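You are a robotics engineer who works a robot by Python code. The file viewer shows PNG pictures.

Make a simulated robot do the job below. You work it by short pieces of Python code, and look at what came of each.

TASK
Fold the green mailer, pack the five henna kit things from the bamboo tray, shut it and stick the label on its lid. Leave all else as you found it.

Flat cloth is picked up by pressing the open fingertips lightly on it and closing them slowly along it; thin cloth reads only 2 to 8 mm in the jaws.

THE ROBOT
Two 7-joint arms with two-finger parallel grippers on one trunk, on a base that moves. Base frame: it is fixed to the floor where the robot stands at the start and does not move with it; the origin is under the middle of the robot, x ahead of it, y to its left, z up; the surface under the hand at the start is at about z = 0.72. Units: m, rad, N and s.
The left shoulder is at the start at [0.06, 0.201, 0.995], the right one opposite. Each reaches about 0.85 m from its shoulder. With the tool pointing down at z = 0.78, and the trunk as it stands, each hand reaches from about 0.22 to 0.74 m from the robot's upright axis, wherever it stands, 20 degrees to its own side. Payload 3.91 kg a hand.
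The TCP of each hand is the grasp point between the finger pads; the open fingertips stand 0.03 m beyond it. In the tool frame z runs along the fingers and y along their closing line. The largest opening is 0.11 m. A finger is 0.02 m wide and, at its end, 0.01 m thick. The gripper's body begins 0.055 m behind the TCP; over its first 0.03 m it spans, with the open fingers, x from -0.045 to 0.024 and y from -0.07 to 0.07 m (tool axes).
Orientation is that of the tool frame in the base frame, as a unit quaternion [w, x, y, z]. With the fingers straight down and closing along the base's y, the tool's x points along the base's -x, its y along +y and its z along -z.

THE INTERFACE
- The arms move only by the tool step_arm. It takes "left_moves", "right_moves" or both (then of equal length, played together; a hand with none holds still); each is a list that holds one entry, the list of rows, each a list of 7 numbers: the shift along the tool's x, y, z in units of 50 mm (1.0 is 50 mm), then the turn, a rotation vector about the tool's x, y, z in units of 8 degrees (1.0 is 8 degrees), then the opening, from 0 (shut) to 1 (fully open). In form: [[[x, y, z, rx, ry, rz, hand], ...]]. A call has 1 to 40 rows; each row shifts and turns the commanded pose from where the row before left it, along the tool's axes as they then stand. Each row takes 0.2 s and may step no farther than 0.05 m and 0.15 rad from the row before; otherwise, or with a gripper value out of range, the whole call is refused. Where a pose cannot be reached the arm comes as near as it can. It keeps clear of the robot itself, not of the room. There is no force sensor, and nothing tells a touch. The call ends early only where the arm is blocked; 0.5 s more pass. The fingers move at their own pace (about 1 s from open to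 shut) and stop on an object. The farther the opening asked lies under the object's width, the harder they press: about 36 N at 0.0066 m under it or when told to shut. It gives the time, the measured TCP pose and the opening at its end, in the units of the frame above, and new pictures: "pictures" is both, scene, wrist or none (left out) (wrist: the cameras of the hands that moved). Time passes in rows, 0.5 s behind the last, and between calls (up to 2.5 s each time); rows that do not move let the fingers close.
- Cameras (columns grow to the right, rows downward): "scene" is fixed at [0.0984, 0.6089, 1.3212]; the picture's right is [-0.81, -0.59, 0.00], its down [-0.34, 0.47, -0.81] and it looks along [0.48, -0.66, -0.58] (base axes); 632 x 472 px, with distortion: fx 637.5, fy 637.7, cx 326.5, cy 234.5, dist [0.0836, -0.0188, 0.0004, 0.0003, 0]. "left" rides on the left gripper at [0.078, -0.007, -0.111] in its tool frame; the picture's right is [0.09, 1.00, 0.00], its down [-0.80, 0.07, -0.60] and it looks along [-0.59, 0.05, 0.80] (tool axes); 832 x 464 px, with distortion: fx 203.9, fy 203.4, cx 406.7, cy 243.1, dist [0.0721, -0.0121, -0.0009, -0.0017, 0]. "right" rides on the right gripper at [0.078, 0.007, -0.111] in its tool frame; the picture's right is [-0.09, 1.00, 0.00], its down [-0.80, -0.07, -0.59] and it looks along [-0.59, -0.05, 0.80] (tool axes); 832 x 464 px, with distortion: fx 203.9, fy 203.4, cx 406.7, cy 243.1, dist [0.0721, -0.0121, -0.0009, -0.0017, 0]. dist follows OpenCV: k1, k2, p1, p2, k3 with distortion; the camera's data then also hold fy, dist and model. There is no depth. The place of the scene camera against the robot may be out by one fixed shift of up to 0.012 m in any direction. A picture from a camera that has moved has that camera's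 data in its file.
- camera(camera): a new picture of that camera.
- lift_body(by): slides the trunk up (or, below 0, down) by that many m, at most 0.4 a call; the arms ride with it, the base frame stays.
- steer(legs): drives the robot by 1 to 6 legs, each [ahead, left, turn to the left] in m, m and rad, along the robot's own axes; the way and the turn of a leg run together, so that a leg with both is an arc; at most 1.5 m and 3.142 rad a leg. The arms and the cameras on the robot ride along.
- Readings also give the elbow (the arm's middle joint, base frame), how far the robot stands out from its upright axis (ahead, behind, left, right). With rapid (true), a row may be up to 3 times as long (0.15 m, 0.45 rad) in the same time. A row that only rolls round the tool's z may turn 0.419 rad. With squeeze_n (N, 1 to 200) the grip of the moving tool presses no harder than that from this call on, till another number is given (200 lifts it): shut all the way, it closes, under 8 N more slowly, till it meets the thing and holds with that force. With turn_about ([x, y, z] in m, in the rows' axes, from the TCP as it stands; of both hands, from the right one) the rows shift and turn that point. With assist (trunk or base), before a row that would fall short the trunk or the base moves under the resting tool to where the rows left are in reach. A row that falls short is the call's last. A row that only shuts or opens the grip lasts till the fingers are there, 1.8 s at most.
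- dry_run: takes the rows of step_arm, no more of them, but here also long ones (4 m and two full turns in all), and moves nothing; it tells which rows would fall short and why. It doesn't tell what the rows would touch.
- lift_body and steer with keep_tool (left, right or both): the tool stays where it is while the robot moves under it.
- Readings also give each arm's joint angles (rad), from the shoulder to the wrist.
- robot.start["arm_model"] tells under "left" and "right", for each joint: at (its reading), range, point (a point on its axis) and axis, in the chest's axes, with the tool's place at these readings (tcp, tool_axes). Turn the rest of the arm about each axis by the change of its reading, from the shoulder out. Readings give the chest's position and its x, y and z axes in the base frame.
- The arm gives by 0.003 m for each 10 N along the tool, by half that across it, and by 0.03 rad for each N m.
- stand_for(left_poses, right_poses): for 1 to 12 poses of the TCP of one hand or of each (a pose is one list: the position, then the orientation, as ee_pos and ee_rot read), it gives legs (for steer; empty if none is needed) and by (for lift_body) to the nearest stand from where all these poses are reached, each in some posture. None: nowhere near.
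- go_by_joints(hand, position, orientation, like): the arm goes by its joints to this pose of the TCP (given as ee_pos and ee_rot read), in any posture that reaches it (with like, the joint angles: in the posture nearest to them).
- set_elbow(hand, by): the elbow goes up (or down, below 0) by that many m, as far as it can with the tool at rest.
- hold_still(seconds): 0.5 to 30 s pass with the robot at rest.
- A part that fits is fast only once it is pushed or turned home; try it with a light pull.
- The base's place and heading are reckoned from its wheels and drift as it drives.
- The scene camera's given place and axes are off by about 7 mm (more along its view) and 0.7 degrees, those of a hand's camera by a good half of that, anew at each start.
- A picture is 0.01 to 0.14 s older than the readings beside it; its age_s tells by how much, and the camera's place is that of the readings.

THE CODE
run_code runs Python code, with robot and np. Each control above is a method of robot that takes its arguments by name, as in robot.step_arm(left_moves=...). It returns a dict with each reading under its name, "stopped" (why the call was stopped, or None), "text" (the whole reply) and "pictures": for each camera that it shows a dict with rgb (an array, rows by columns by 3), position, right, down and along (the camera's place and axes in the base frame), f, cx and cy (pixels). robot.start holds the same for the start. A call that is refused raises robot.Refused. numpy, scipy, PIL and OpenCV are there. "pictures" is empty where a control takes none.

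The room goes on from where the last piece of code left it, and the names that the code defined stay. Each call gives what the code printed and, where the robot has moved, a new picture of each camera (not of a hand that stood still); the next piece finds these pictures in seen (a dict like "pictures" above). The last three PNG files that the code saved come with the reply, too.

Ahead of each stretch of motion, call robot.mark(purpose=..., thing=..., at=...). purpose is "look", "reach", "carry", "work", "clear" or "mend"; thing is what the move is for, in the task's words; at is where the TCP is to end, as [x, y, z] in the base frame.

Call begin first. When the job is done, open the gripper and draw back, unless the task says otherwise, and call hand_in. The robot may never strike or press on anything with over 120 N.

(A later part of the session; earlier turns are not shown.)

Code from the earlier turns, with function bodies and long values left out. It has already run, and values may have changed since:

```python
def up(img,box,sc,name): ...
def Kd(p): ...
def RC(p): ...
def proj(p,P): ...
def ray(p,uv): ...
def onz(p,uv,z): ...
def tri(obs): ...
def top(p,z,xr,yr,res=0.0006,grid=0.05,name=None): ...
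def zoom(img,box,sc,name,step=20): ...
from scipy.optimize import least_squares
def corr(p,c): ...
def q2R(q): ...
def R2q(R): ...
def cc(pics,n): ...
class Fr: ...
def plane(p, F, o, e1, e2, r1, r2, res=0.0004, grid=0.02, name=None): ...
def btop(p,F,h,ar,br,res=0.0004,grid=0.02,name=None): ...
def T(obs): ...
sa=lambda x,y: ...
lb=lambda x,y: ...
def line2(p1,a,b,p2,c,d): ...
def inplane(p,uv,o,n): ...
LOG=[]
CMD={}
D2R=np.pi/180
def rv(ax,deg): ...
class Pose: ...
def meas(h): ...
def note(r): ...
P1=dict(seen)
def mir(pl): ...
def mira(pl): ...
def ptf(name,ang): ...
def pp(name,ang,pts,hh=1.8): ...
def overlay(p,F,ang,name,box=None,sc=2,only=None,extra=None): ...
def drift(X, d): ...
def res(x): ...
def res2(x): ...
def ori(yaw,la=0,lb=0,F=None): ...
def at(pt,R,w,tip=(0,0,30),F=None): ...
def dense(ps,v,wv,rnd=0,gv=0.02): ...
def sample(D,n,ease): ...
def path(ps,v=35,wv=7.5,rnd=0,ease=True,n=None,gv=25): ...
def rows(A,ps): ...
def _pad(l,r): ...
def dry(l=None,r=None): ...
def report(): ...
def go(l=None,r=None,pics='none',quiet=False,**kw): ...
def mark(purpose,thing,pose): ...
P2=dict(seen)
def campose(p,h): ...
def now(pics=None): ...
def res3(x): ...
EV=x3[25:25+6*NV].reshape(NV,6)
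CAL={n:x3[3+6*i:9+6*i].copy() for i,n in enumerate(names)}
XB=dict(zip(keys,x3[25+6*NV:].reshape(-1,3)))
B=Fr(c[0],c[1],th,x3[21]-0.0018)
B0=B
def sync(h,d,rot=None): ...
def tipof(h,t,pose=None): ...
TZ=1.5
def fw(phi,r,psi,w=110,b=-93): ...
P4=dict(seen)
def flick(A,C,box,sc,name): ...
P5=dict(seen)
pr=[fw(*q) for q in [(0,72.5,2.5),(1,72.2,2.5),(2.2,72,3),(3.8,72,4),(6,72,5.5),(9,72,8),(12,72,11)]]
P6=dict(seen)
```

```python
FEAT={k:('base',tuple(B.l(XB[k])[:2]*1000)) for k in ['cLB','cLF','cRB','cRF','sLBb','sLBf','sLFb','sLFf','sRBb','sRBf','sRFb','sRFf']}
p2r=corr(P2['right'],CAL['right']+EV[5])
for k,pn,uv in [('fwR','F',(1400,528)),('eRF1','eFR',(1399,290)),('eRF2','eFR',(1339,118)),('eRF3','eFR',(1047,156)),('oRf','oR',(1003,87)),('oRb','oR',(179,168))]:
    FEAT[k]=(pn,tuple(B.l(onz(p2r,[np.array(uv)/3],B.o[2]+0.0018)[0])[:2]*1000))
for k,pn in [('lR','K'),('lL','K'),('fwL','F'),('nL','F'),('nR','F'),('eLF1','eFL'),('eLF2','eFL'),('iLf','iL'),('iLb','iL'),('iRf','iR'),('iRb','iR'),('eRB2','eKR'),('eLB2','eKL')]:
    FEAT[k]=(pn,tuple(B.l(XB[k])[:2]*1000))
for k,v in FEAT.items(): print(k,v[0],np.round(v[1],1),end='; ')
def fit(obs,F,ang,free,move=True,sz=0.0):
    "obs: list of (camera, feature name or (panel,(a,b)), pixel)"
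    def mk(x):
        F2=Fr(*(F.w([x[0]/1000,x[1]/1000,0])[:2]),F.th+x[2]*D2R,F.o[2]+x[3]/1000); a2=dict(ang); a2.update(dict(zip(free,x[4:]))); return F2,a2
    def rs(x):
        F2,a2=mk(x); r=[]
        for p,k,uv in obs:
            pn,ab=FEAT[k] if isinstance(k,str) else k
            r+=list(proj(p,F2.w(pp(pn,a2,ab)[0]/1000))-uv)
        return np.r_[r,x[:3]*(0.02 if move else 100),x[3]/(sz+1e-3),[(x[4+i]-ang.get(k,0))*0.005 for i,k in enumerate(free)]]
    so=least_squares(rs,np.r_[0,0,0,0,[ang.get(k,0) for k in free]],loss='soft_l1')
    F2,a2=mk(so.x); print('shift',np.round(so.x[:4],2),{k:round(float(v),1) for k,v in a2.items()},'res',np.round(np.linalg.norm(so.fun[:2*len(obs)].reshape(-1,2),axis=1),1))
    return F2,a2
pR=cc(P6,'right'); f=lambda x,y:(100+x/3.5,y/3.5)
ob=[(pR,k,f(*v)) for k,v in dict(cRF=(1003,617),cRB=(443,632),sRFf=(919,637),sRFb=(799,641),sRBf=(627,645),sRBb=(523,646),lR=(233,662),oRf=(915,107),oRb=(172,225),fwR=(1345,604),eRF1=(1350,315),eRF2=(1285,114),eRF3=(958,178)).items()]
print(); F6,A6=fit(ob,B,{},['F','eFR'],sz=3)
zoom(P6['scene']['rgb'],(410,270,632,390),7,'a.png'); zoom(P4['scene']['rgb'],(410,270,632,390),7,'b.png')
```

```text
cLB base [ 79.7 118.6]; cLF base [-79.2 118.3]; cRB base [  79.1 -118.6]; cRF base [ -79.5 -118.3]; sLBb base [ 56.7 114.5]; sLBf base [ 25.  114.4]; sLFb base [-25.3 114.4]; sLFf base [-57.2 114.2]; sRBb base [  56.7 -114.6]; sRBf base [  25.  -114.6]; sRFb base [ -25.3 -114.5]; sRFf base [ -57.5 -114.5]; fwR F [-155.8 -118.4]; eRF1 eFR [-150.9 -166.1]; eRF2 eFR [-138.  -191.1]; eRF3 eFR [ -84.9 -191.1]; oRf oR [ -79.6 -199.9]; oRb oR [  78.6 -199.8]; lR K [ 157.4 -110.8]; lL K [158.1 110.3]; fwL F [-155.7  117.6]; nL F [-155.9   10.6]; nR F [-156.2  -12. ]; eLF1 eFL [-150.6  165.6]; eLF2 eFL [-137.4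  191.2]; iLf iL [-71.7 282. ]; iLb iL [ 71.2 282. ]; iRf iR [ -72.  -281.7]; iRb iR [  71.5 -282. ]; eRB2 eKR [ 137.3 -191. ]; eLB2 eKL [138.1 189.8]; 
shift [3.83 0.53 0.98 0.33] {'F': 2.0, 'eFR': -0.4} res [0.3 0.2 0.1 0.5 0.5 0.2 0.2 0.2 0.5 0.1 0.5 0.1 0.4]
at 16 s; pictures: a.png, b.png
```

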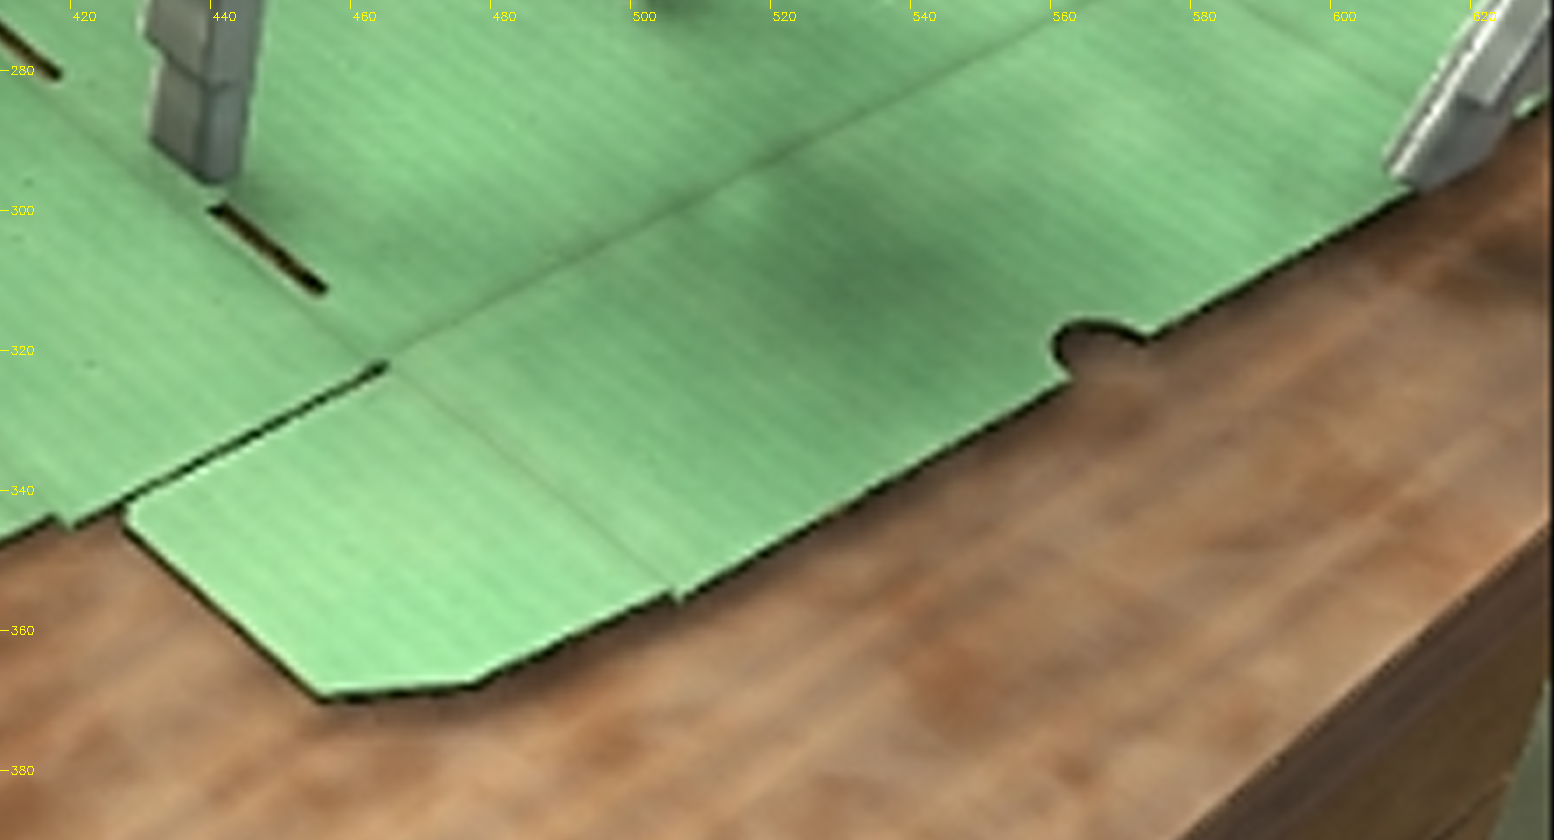

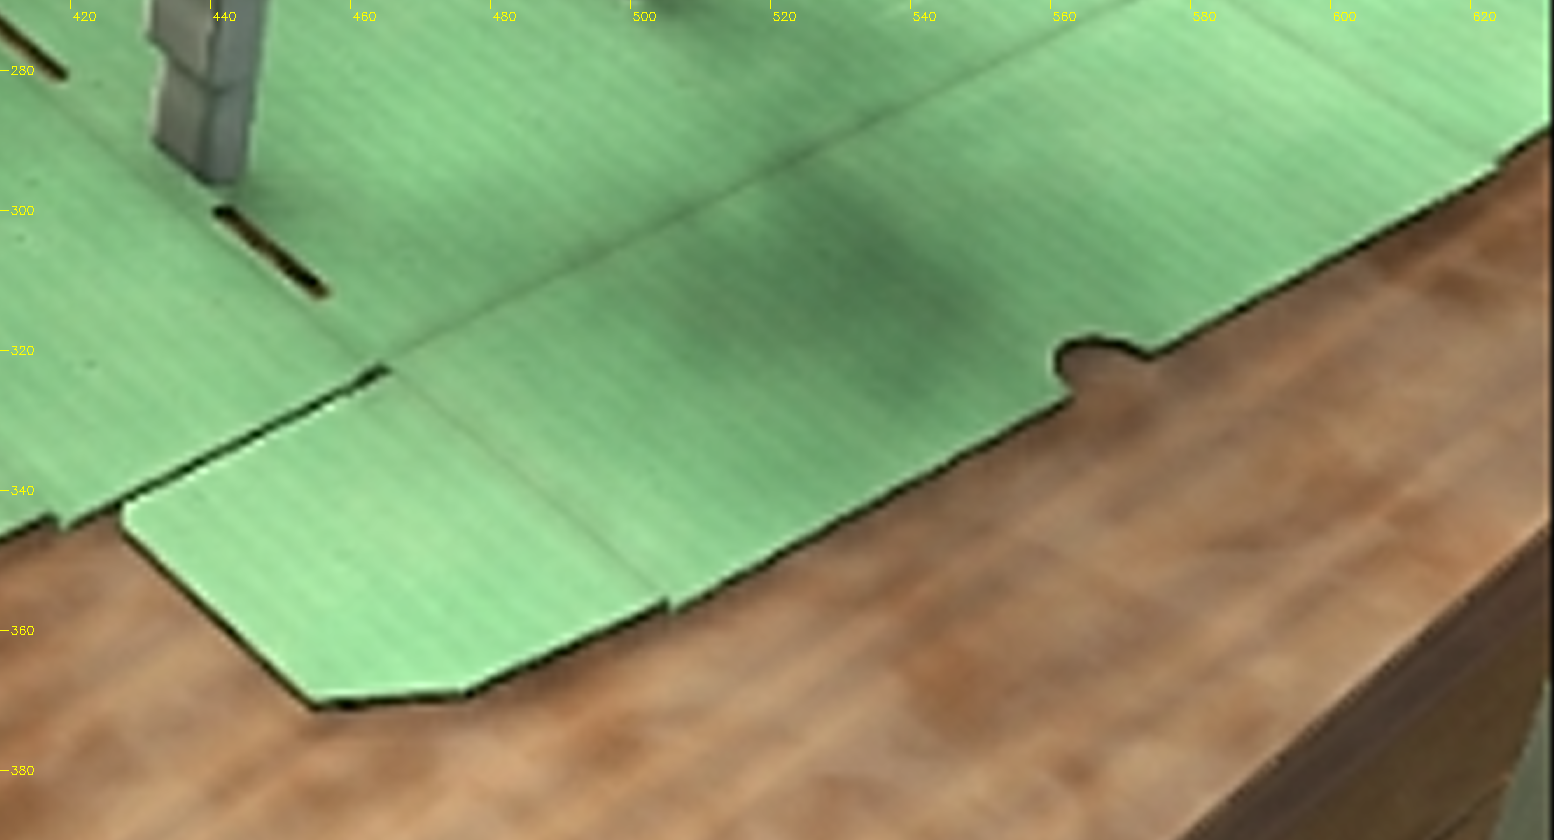

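```python
B=Fr(F6.o[0],F6.o[1],F6.th,B0.o[2])
def fw(phi,r,psi,w=110,b=-93):
    return at((-78-r*np.cos(phi*D2R),b,TZ-0.3+r*np.sin(phi*D2R)),ori(90,-psi),w,tip=(0,w/2,30))
pr=[fw(9,80,9),fw(4,83,6),fw(0.5,82,5),fw(0,80,5),fw(0,77.5,5),fw(0,75.5,5)]+[fw(*q) for q in [(1.5,74.5,6),(4,74,8.5),(8,73.5,12),(13,73,16.5),(19,72.3,21),(26,71.3,26),(33,70,30),(40,68,30),(47,65,30),(53,62,29),(57,60,28)]]
mark('mend','green mailer front wall',pr[-1])
r=go(None,pr)
```

```text
t 19.6 rows 17
left tcp [-12.6  46.8  33.2] err [ 0.4 -0.9  4.2] rot err [ 0.04 -0.23  0.21] w 109.8/110.0 [-0.424, 1.025, -0.14, 1.585, -0.339, 0.681, 0.625]
right tcp [-75.3 -93.5 105.5] err [ 0.9 -0.5  1.6] rot err [-0.13 -0.01  0.04] w 110.1/110.0 [-0.581, 0.632, -0.29, 2.241, -1.815, 0.309, 0.475]
at 20 s; pictures: scene, right
```

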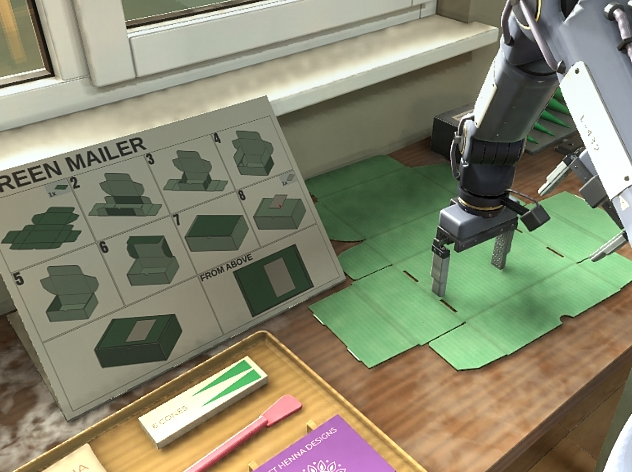

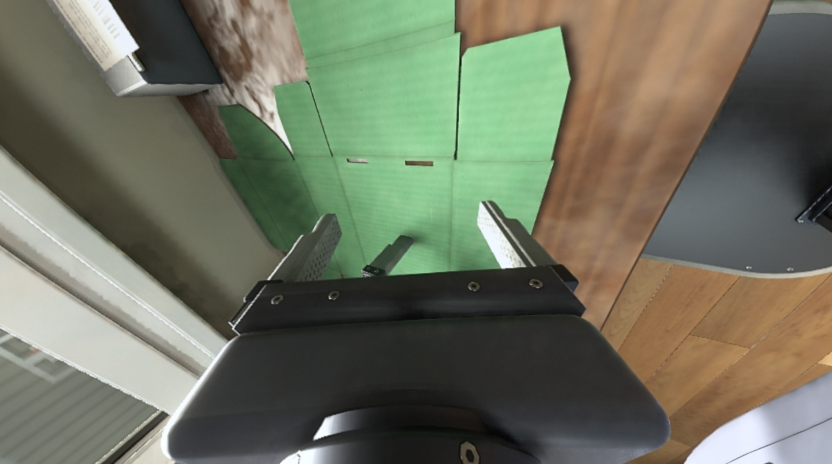

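```python
now(); P7=dict(seen); P7['left']=robot.camera(camera='left')['pictures']['left']
overlay(cc(P7,'right'),B,{'F':2},'a.png',(190,0,620,280),3.5)
flick(P6['left'],P7['left'],(0,0,832,320),2,'b.png')
flick(P6['scene'],P7['scene'],(290,140,632,390),4,'c.png')
print(LOG[-1]['st'])
```

```text
left settled tcp [-10.9  45.9  32.9] err [ 2.1 -1.8  3.9] [-0.07 -0.09  0.04]
right settled tcp [-76.3 -93.7 106. ] err [-0.1 -0.7  2.1] [-0.18 -0.02 -0.11]
{'stopped': None, 'time': 19.6, 'left_ee_pos': [0.3813, -0.1194, 0.7523], 'left_ee_rot': [0.002, 0.175, 0.985, 0.0], 'left_width': 0.1098, 'left_joint angles': [-0.424, 1.025, -0.14, 1.585, -0.339, 0.681, 0.625], 'left_elbow': [0.268, 0.0434, 1.2008], 'right_ee_pos': [0.2756, -0.231, 0.8246], 'right_ee_rot': [0.139, -0.561, 0.791, -0.198], 'right_width': 0.1101, 'right_joint angles': [-0.581, 0.632, -0.29, 2.241, -1.815, 0.309, 0.475], 'right_elbow': [0.0596, -0.2393, 1.2883], 'trunk travel left (down, up)': [-0.439, 0.151], 'robot x, y, heading': [-0.0888, 0.0156, -0.345], 'stands out': [0.543, 0.287, 0.294, 0.298], 'chest position': [-0.0857, 0.0158, 0.9949], 'chest axes': [[0.9388, -0.3444, -0.0018], [0.3444, 0.9388, 0.0002], [0.0016, -0.0008, 1.0]], 'arm_model': {'left': {'at': [-0.54559, 0.87546, -0.07191, 1.30097, -0.27629, 1.1507, 0.63146], 'range': [[-2.25147, 2.25147], [-1.46608, 2.05949], [-2.56563, 2.56563], [0.03491, 2.6529], [-2.86234, 2.86234], [-2.00713, 2.00713], [-3.00197, 3.00197]], 'point': [[0.0586, 0.1471, -0.151], [0.0583, 0.2024, 0.0001], [0.1247, 0.1868, 0.0751], [0.2798, 0.1504, 0.2501], [0.3534, 0.0966, 0.2096], [0.51, -0.0179, 0.1236], [0.5102, -0.0179, 0.0536]], 'axis': [[-0.0016, 0.3439, 0.939], [0.5194, 0.8027, -0.2931], [-0.6552, 0.1539, -0.7397], [0.4787, 0.842, -0.2488], [-0.738, 0.5394, 0.4055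], [0.5903, 0.8072, 0.0006], [-0.0024, 0.001, 1.0]], 'slides': [False, False, False, False, False, False, False], 'tcp': [0.5105, -0.0181, -0.0814], 'tool_axes': [[-1.0, 0.0, -0.0024], [0.0, 1.0, -0.001], [0.0024, -0.001, -1.0]]}, 'right': {'at': [0.44104, 0.08465, -0.12339, 2.03331, -0.37559, 0.86725, -0.34086], 'range': [[-2.25147, 2.25147], [-1.46608, 2.05949], [-2.56563, 2.56563], [0.03491, 2.6529], [-2.86234, 2.86234], [-2.00713, 2.00713], [-3.00197, 3.00197]], 'point': [[0.0586, -0.1454, -0.1507], [0.0583, -0.2004, 0.0005], [0.0659, -0.2384, 0.0942], [0.0836, -0.327, 0.3129], [0.1555, -0.3526, 0.2485], [0.3083, -0.4068, 0.1117], [0.3085, -0.4069, 0.0417]], 'axis': [[0.0016, 0.3419, -0.9397], [0.4264, 0.8498, 0.3099], [0.0749, -0.3747, 0.9241], [0.5341, 0.7977, 0.2801], [0.7202, -0.2558, -0.6449], [0.3344, 0.9424, -0.0004], [0.0024, -0.0012, -1.0]], 'slides': [False, False, False, False, False, False, False], 'tcp': [0.3088, -0.4071, -0.0933], 'tool_axes': [[-1.0, 0.0001, -0.0024], [0.0001, 1.0, -0.0012], [0.0024, -0.0012, -1.0]]}}, "left joints allow a turn about the tool's z of": [4.189, -3.316], "right joints allow a turn about the tool's z of": [2.618, -4.538]}
at 20 s; pictures: a.png, b.png, c.png
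```

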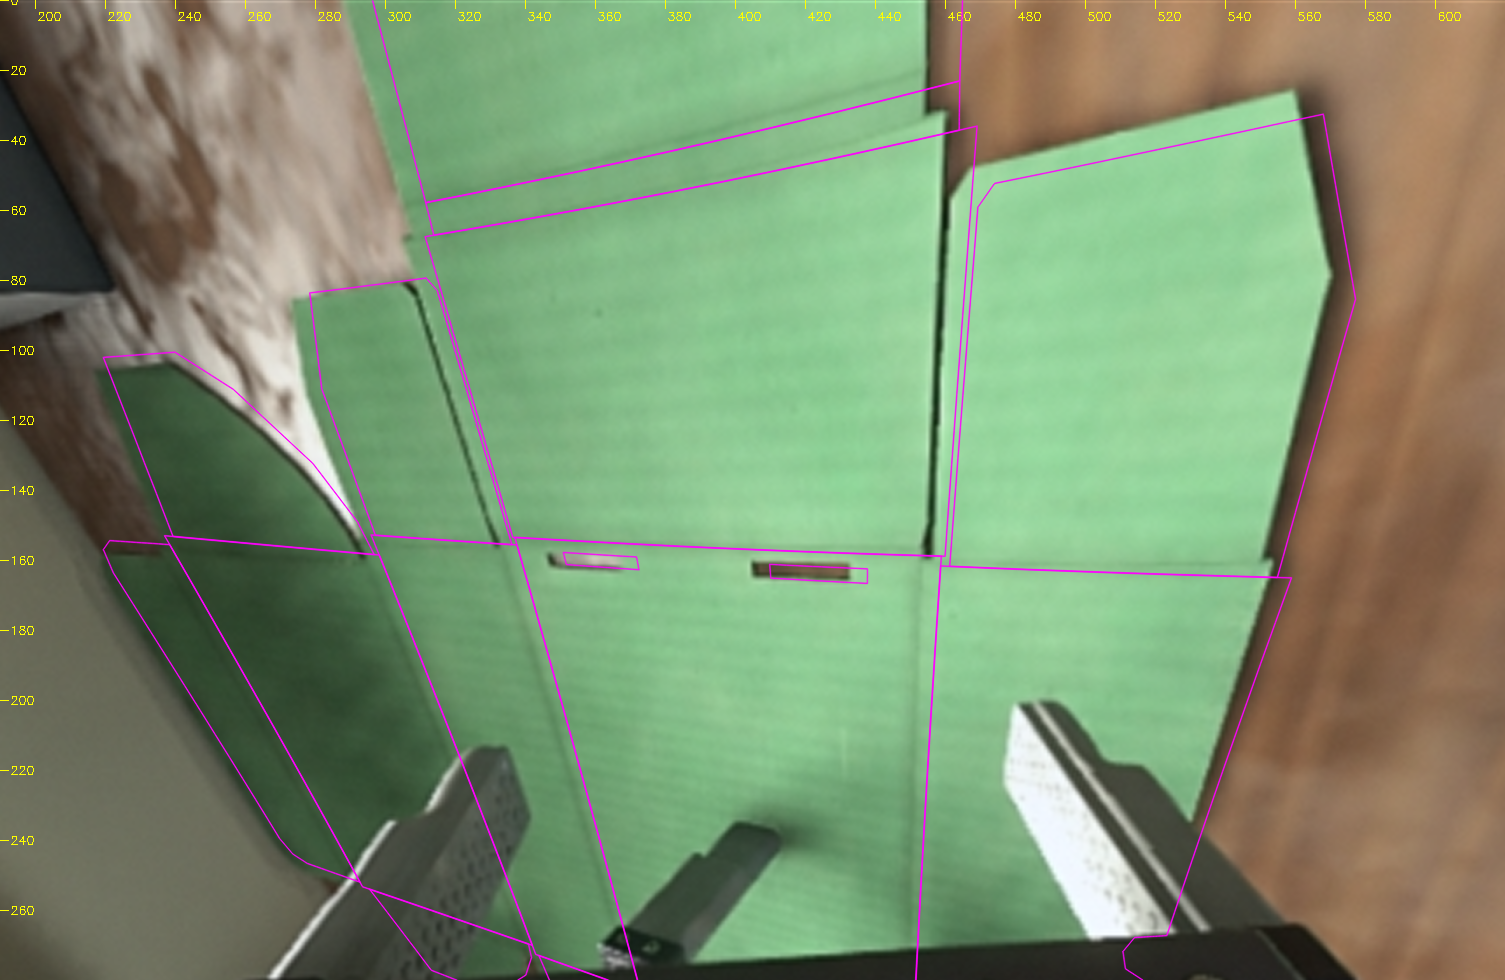

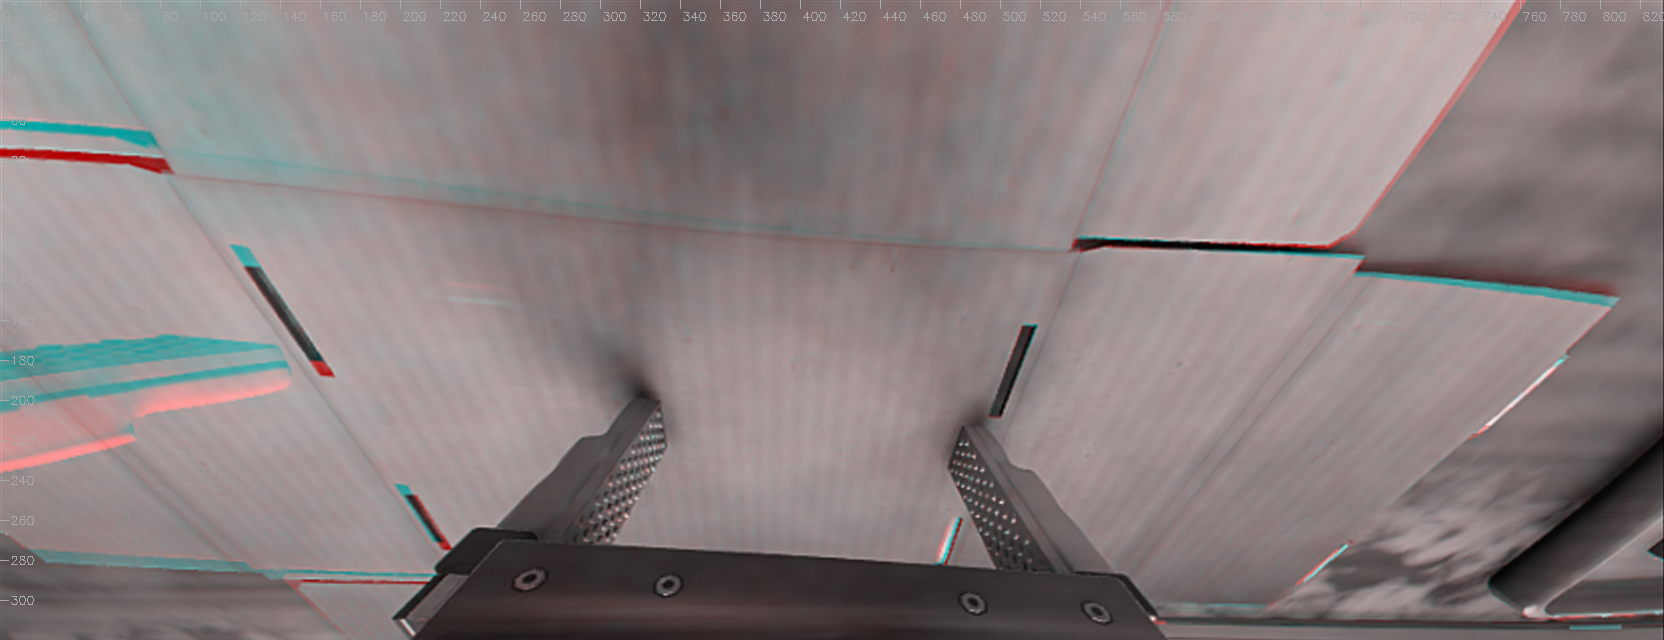

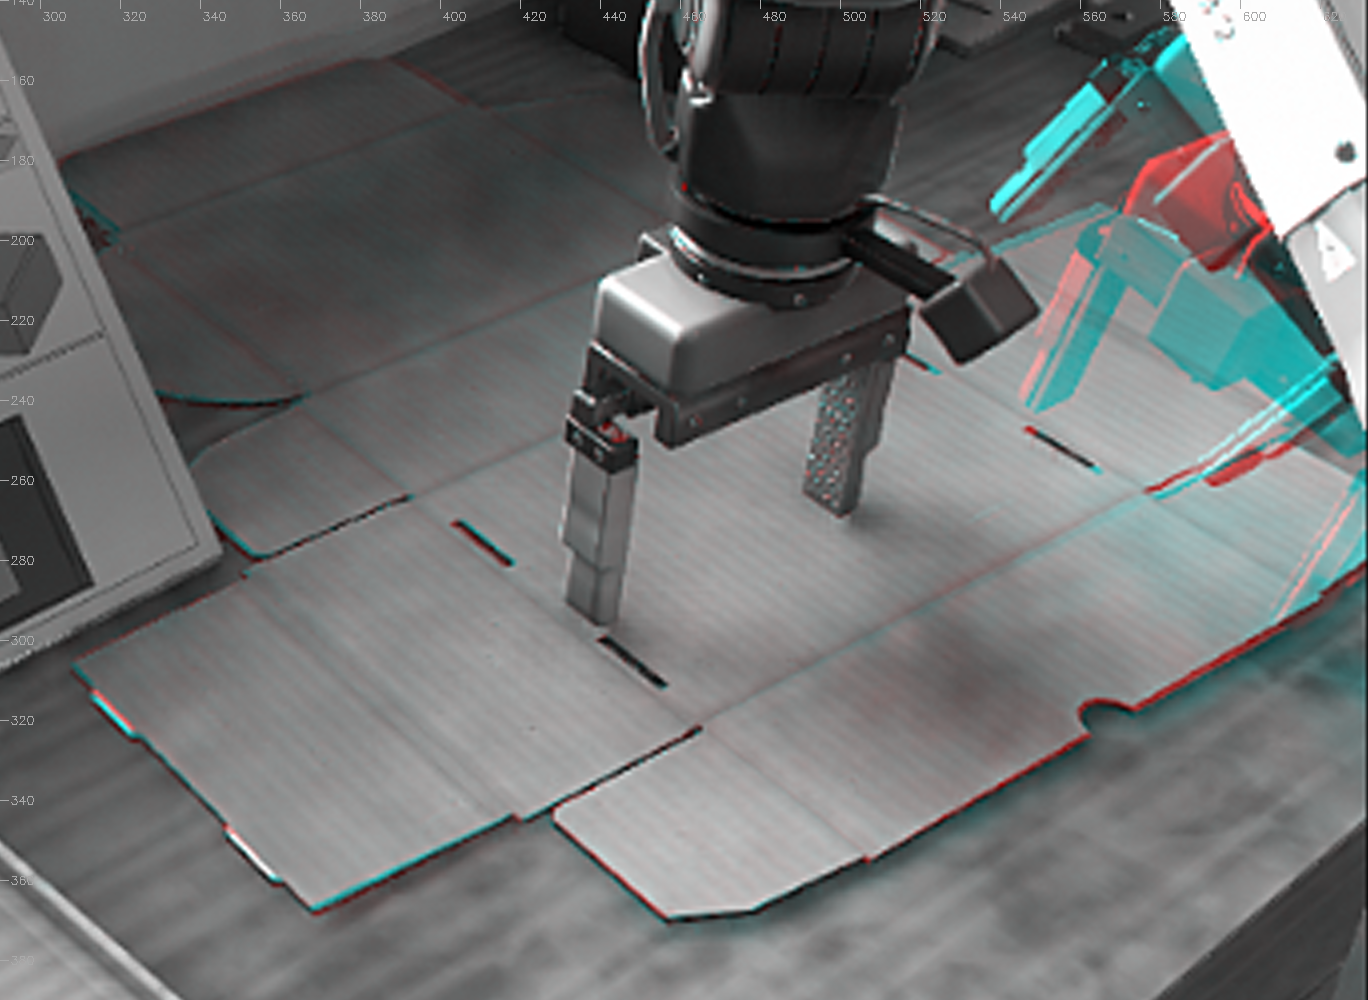

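```python
pR=cc(P7,'right'); f=lambda x,y:(190+x/3.5,y/3.5)
ob=[(pR,k,f(*v)) for k,v in dict(cRF=(927,558),cRB=(498,546),sRFf=(849,571),sRFb=(752,569),sRBb=(550,559),lR=(365,558),oRf=(947,111),oRb=(402,239),fwR=(1274,558),eRF1=(1332,273),eRF2=(1295,89),eRF3=(971,167)).items()]
F7,A7=fit(ob,B,{},['F','eFR'],sz=3)
B=Fr(F7.o[0],F7.o[1],F7.th,B0.o[2]); print(B)
Lp=Pose(CMD['left'].p+np.array([0,0,-0.0035]),B.R@rv((1,0,0),0.35)@B.R.T@CMD['left'].R,0.11)
pr=path([CMD['right'],fw(14,88,8),fw(3,82,3)],v=28,rnd=0.5)+[fw(0,81.5,3)]
pl=path([CMD['left'],Lp],n=5)
mark('mend','green mailer front wall',pr[-1])
r=go(pl,pr)
```

```text
shift [ 3.06 -0.14  1.03  1.92] {'F': 0.3, 'eFR': -0.4} res [0.  0.3 0.5 0.3 0.3 0.5 0.6 0.3 0.3 0.2 0.1 0.2]
Fr(0.3805,-0.1689,-18.35deg,0.7191)
t 21.1 rows 6
left tcp [-14.8  47.1  33.1] err [ 0.4 -1.   7.6] rot err [-0.33 -0.11  0.2 ] w 109.8/110.0 [-0.422, 1.028, -0.14, 1.58, -0.337, 0.686, 0.623]
right tcp [-107.   -91.5   34.6] err [-0.8  1.5  0.5] rot err [-0.13  0.27 -0.14] w 110.1/110.0 [-0.188, 0.813, 0.045, 2.032, -0.902, 0.499, -0.543]
at 21 s; pictures: scene, right
```

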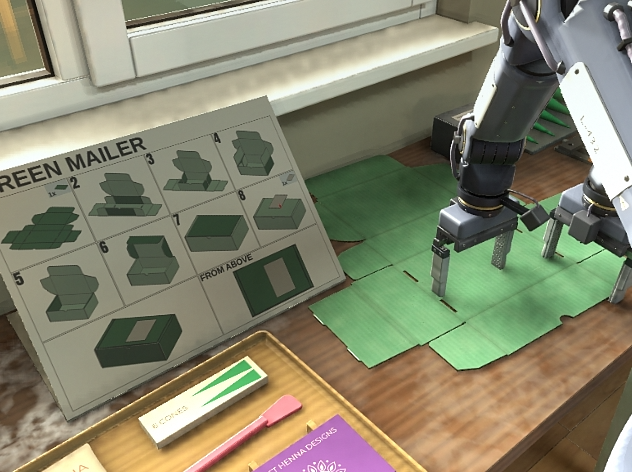

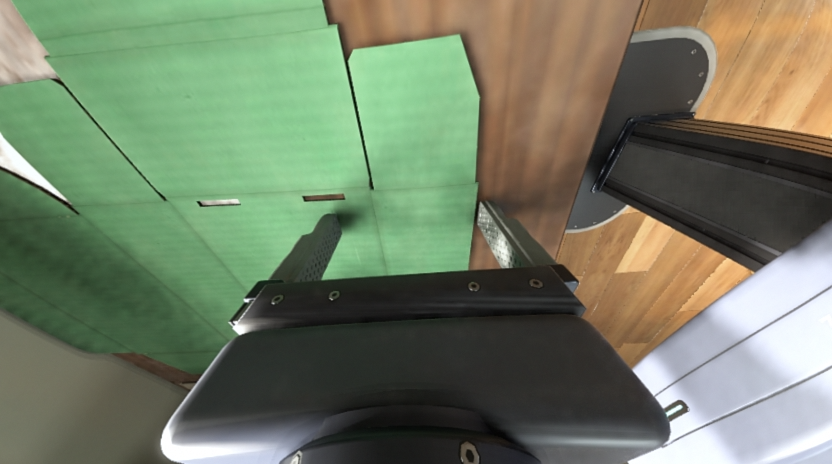

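```python
P8=dict(seen); P8['left']=robot.camera(camera='left')['pictures']['left']
q=CMD['right'].sh((0,0,-0.3),w=92)
mark('mend','green mailer front wall',q)
r=go(None,[q],squeeze_n=4)
P9={n:robot.camera(camera=n)['pictures'][n] for n in('left','right')}
flick(P8['left'],P9['left'],(0,0,832,320),2,'b.png')
zoom(P9['right']['rgb'],(300,150,540,280),6,'a.png')
```

```text
t 26.2 rows 1
left tcp [-14.7  47.   33.1] err [ 0.6 -1.1  7.6] rot err [-0.45 -0.13  0.43] w 109.9/110.0 [-0.422, 1.028, -0.14, 1.578, -0.337, 0.686, 0.623]
right tcp [-109.   -94.    33.5] err [-2.9 -1.  -0.3] rot err [-0.19  0.59  0.02] w 97.2/92.0 [-0.187, 0.815, 0.045, 2.033, -0.901, 0.503, -0.546]
at 26 s; pictures: scene, right, b.png, a.png
```

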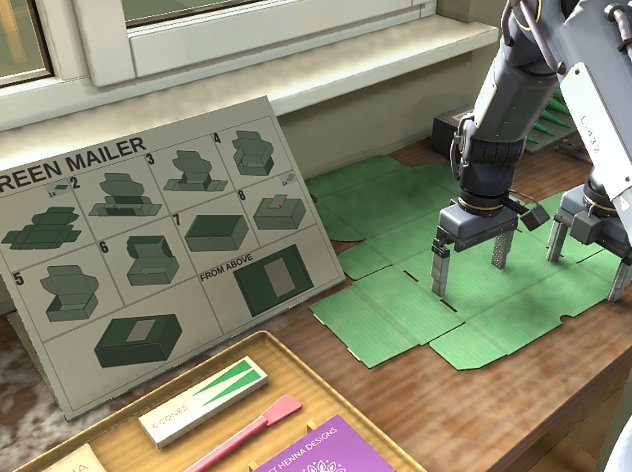

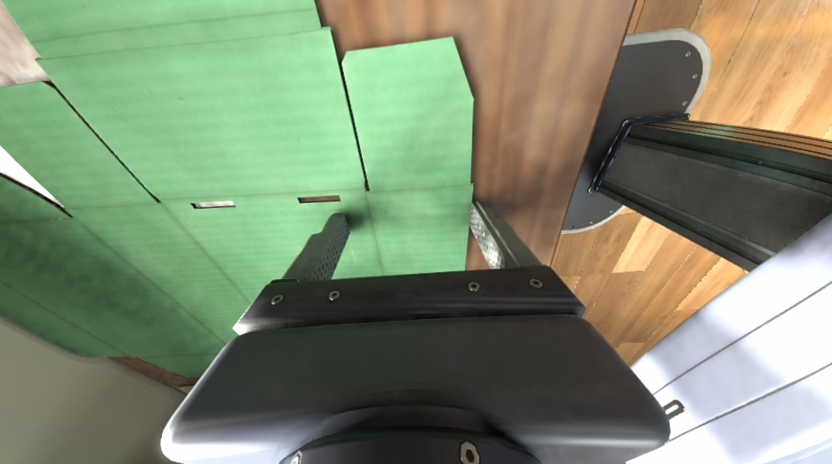

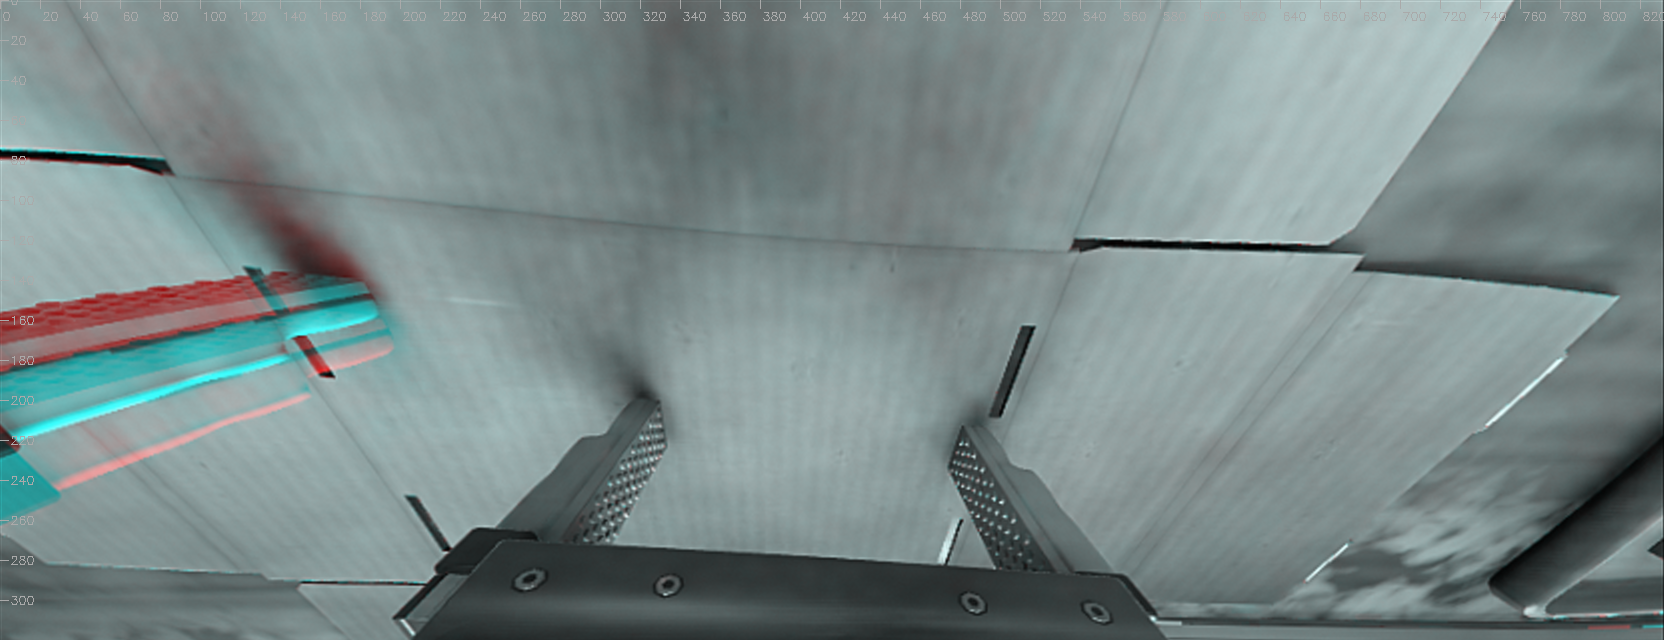

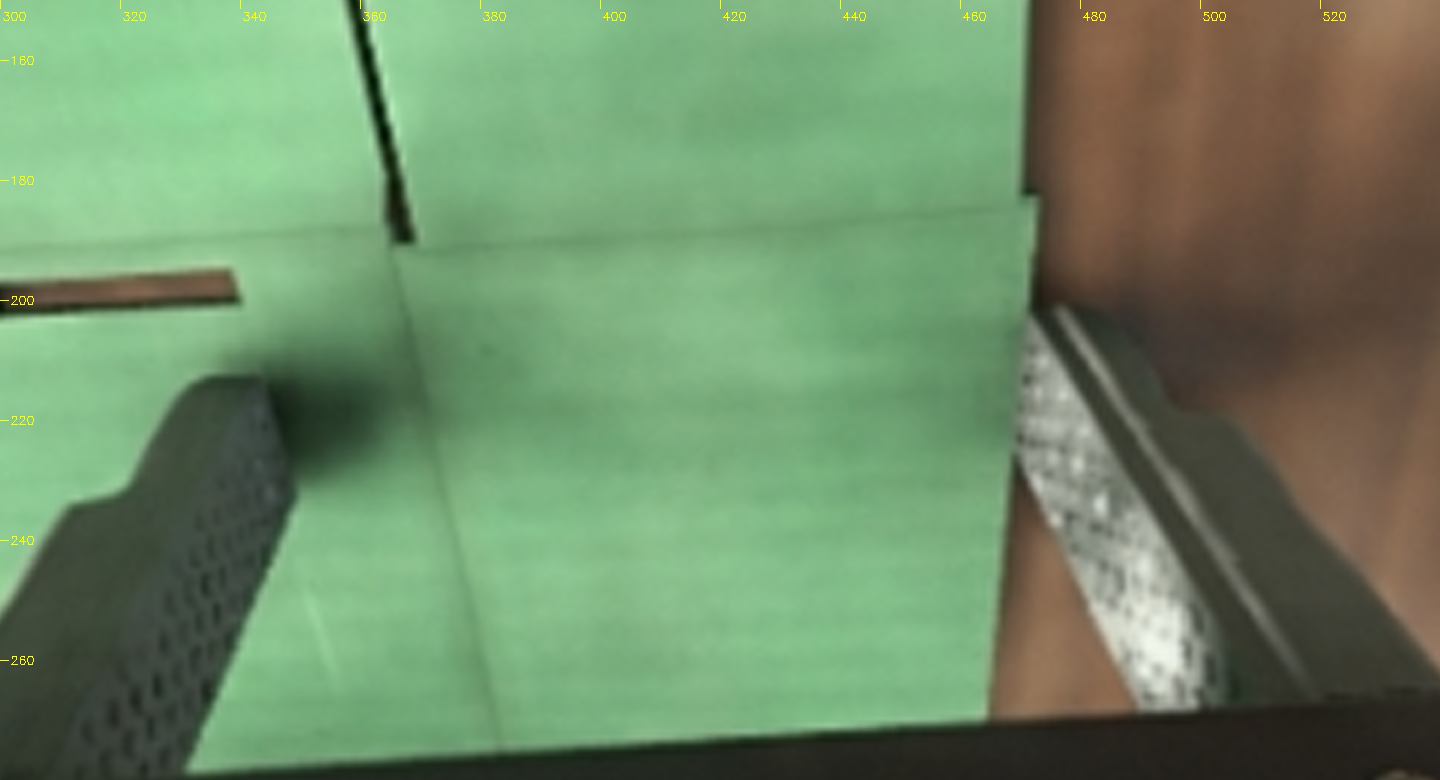

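```python
def fw2(phi,r,psi,wc=88):
    q=fw(phi,r,psi,w=97); q.p[2]-=0.0003; q.w=wc/1000; return q
pr=[fw2(*q) for q in [(1.2,75,3),(3.5,75,3),(7,75,3),(11,75,3),(16,75,3),(22,75,3),(28,75,3),(34,75,3),(40,75,3),(46,75,3),(51,75,3)]]
mark('work','green mailer front wall',pr[-1])
r=go(None,pr,pics='both')
zoom(r['pictures']['right']['rgb'],(300,100,560,280),5,'a.png')
```

```text
t 29.6 rows 11
left tcp [-14.6  46.6  33.1] err [ 0.6 -1.5  7.6] rot err [-0.35 -0.    0.43] w 109.9/110.0 [-0.422, 1.03, -0.138, 1.576, -0.335, 0.689, 0.623]
right tcp [-78.4 -93.4  91.4] err [-0.1 -0.4 -0.3] rot err [ 0.15  0.07 -0.04] w 87.1/88.0 [-0.127, 0.7, 0.169, 1.939, -0.756, 0.7, -0.717]
at 30 s; pictures: scene, right, a.png
```

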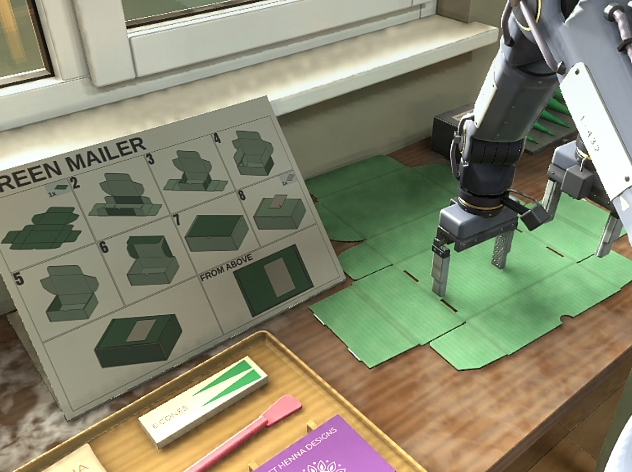

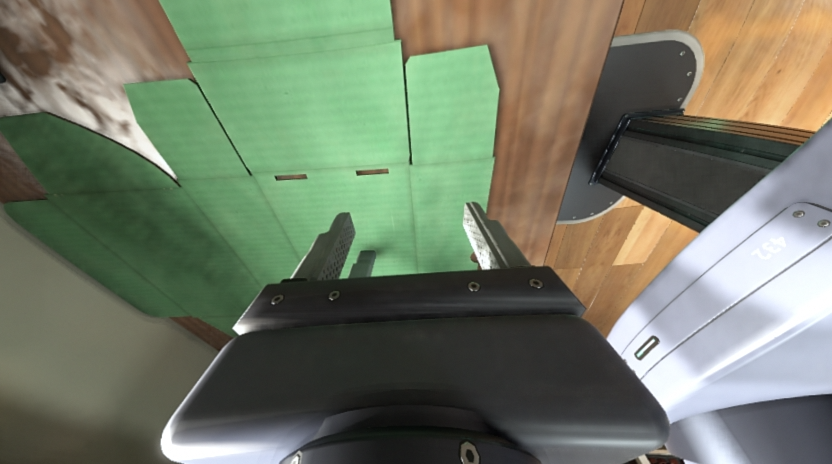

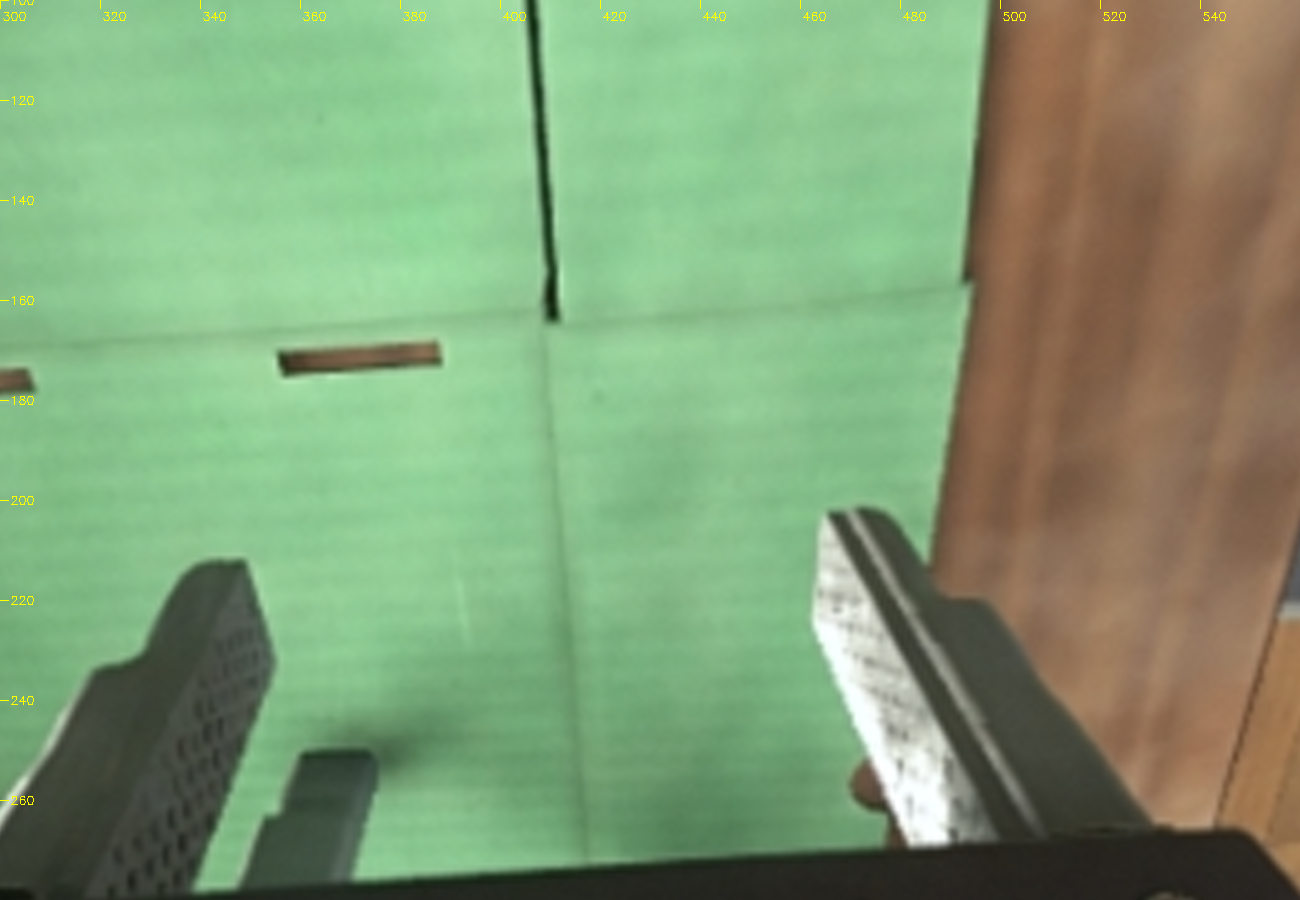

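```python
P10=dict(seen)
pR=cc(P10,'right')
E=B.l(onz(pR,[(621,0),(596,90),(575,170),(545,262)],0.7195))*1000; print(E)
btop(pR,B,0.0,(-0.26,0.1),(-0.3,0.05),0.0004,name='a.png')
B2=Fr(*B.w([-0.083,0,0])[:2],B.th-2*D2R,B.o[2]); print(B2, B2.l(B.w(E/1000))*1000)
def moved(P,F1,F2): return Pose(F2.w(F1.l(P.p)),F2.R@F1.R.T@P.R,P.w)
Ll=Pose(CMD['left'].p+np.array([0,0,0.0035]),B.R@rv((1,0,0),-0.35)@B.R.T@CMD['left'].R,0.11)
pl=[Ll]+path([Ll,moved(Ll,B,B2)],v=14)
Ra=at((-172,-95,25),ori(90,-22,F=B2),110,tip=(0,55,30),F=B2); Rb=at((-160,-95,-24),ori(90,-27,F=B2),110,tip=(0,55,30),F=B2)
pr=path([CMD['right'],Ra,Rb],v=25,rnd=0.6,n=len(pl))
dry(pl,pr)
```

```text
[[-213.8978 -200.9495    0.359 ]
 [-219.4151 -157.2176    0.359 ]
 [-227.9988  -98.7125    0.359 ]
 [-235.9771   14.8873    0.359 ]]
Fr(0.3018,-0.1428,-20.35deg,0.7191) [[-123.805  -205.3953    0.359 ]
 [-130.8452 -161.8826    0.359 ]
 [-141.4654 -103.7127    0.359 ]
 [-153.4035    9.5394    0.359 ]]
dry(9 rows): every row is in reach
at 30 s; pictures: scene, a.png
```

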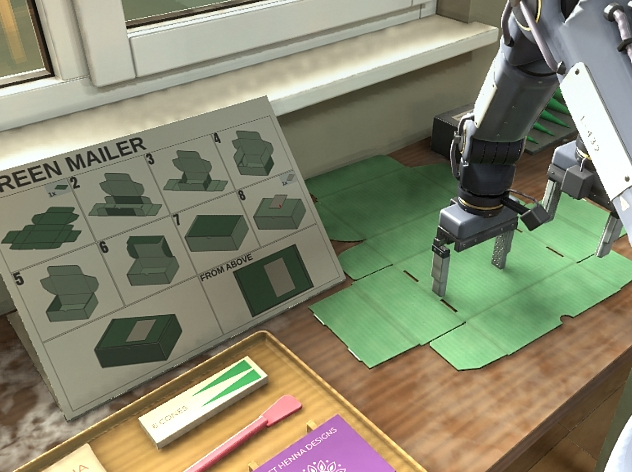

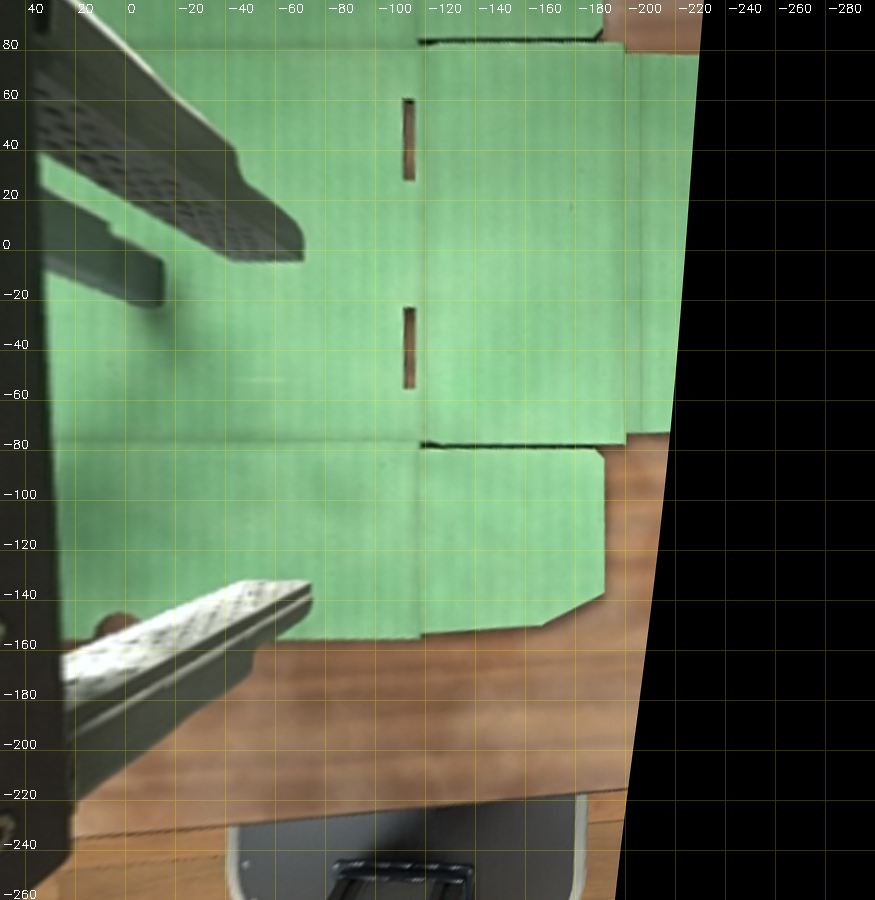

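```python
B2=Fr(*B.w([-0.092,0,0])[:2],B.th-2*D2R,B.o[2])
pl=[Ll]+path([Ll,moved(Ll,B,B2)],v=12)
Ra=at((-172,-98,25),ori(90,-22,F=B2),110,tip=(0,55,30),F=B2); Rb=at((-160,-98,-24),ori(90,-27,F=B2),110,tip=(0,55,30),F=B2)
pr=path([CMD['right'],Ra,Rb],v=25,rnd=0.6,n=len(pl))
mark('carry','green mailer',pl[-1])
B=B2
r=go(pl,pr,squeeze_n=200)
```

```text
t 32.5 rows 11
left tcp [-15.4  48.   33.1] err [-0.1 -0.1  4.1] rot err [-0.06 -0.36  0.45] w 110.0/110.0 [-0.569, 0.93, -0.194, 1.911, -0.361, 0.482, 0.744]
right tcp [-125.5  -97.8   27.6] err [-0.9  0.2 -0.1] rot err [-0.05 -0.02 -0.03] w 109.1/110.0 [-0.436, 0.972, 0.009, 2.615, -2.478, 0.89, 1.389]
at 32 s; pictures: scene, right, left
```

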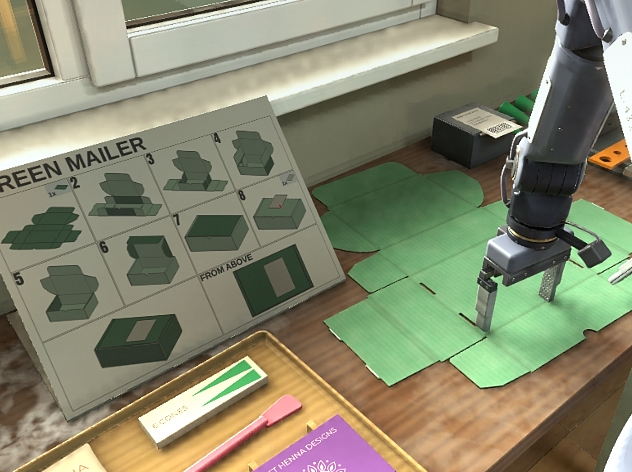

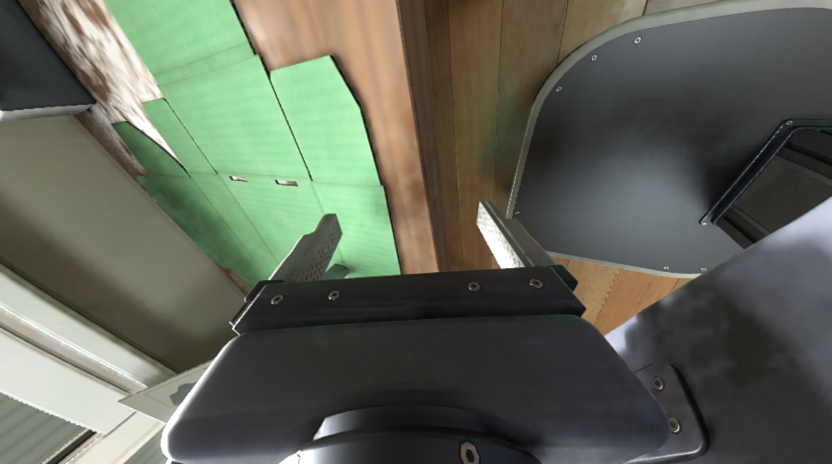

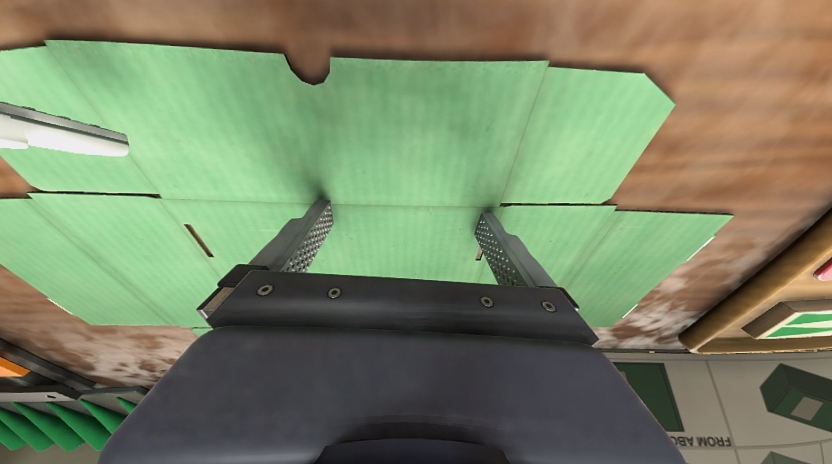

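```python
P11=dict(seen); now()
Bprev=Fr(F7.o[0],F7.o[1],F7.th,B0.o[2])
pL=cc(P11,'left'); pS=cc(P11,'scene'); pR=cc(P11,'right')
ob=[(pL,k,v) for k,v in dict(cLF=(500,204.5),cRF=(161,196),sRFf=(186,224),sRFb=(212,256),fwL=(549,60),nL=(330,57),nR=(284,54),fwR=(46,40),eLF1=(644,72),eLF2=(675,104),iLf=(733,214)).items()]
F11,A11=fit(ob,B,{},['F'],sz=3); print(F11, Bprev.l(F11.o)*1000)
B=Fr(F11.o[0],F11.o[1],F11.th,B0.o[2])
overlay(pS,B,{},'a.png',(290,140,632,400),4)
overlay(pR,B,{},'b.png',(0,0,560,290),3)
zoom(pL['rgb'],(0,20,420,280),4,'c.png')
print(B.l(onz(pR,[(397,0),(412,110),(436,265)],0.7195))*1000)
```

```text
left settled tcp [-13.   47.8  32.4] err [ 2.2 -0.3  3.4] [-0.13 -0.24  0.35]
right settled tcp [-125.9  -95.6   28.8] err [-1.3  2.4  1.1] [ 0.05 -0.05 -0.16]
shift [55.41  2.33  2.48 -0.14] {'F': -0.2} res [0.7 0.4 2.5 0.7 0.7 0.8 1.6 0.6 1.2 0.1 2. ]
Fr(0.3460,-0.1570,-17.87deg,0.7190) [-36.5388   0.3945  -0.1425]
[[-180.5653 -201.7305    0.359 ]
 [-182.8737 -161.9546    0.359 ]
 [-191.7739  -46.4349    0.359 ]]
at 32 s; pictures: a.png, b.png, c.png
```

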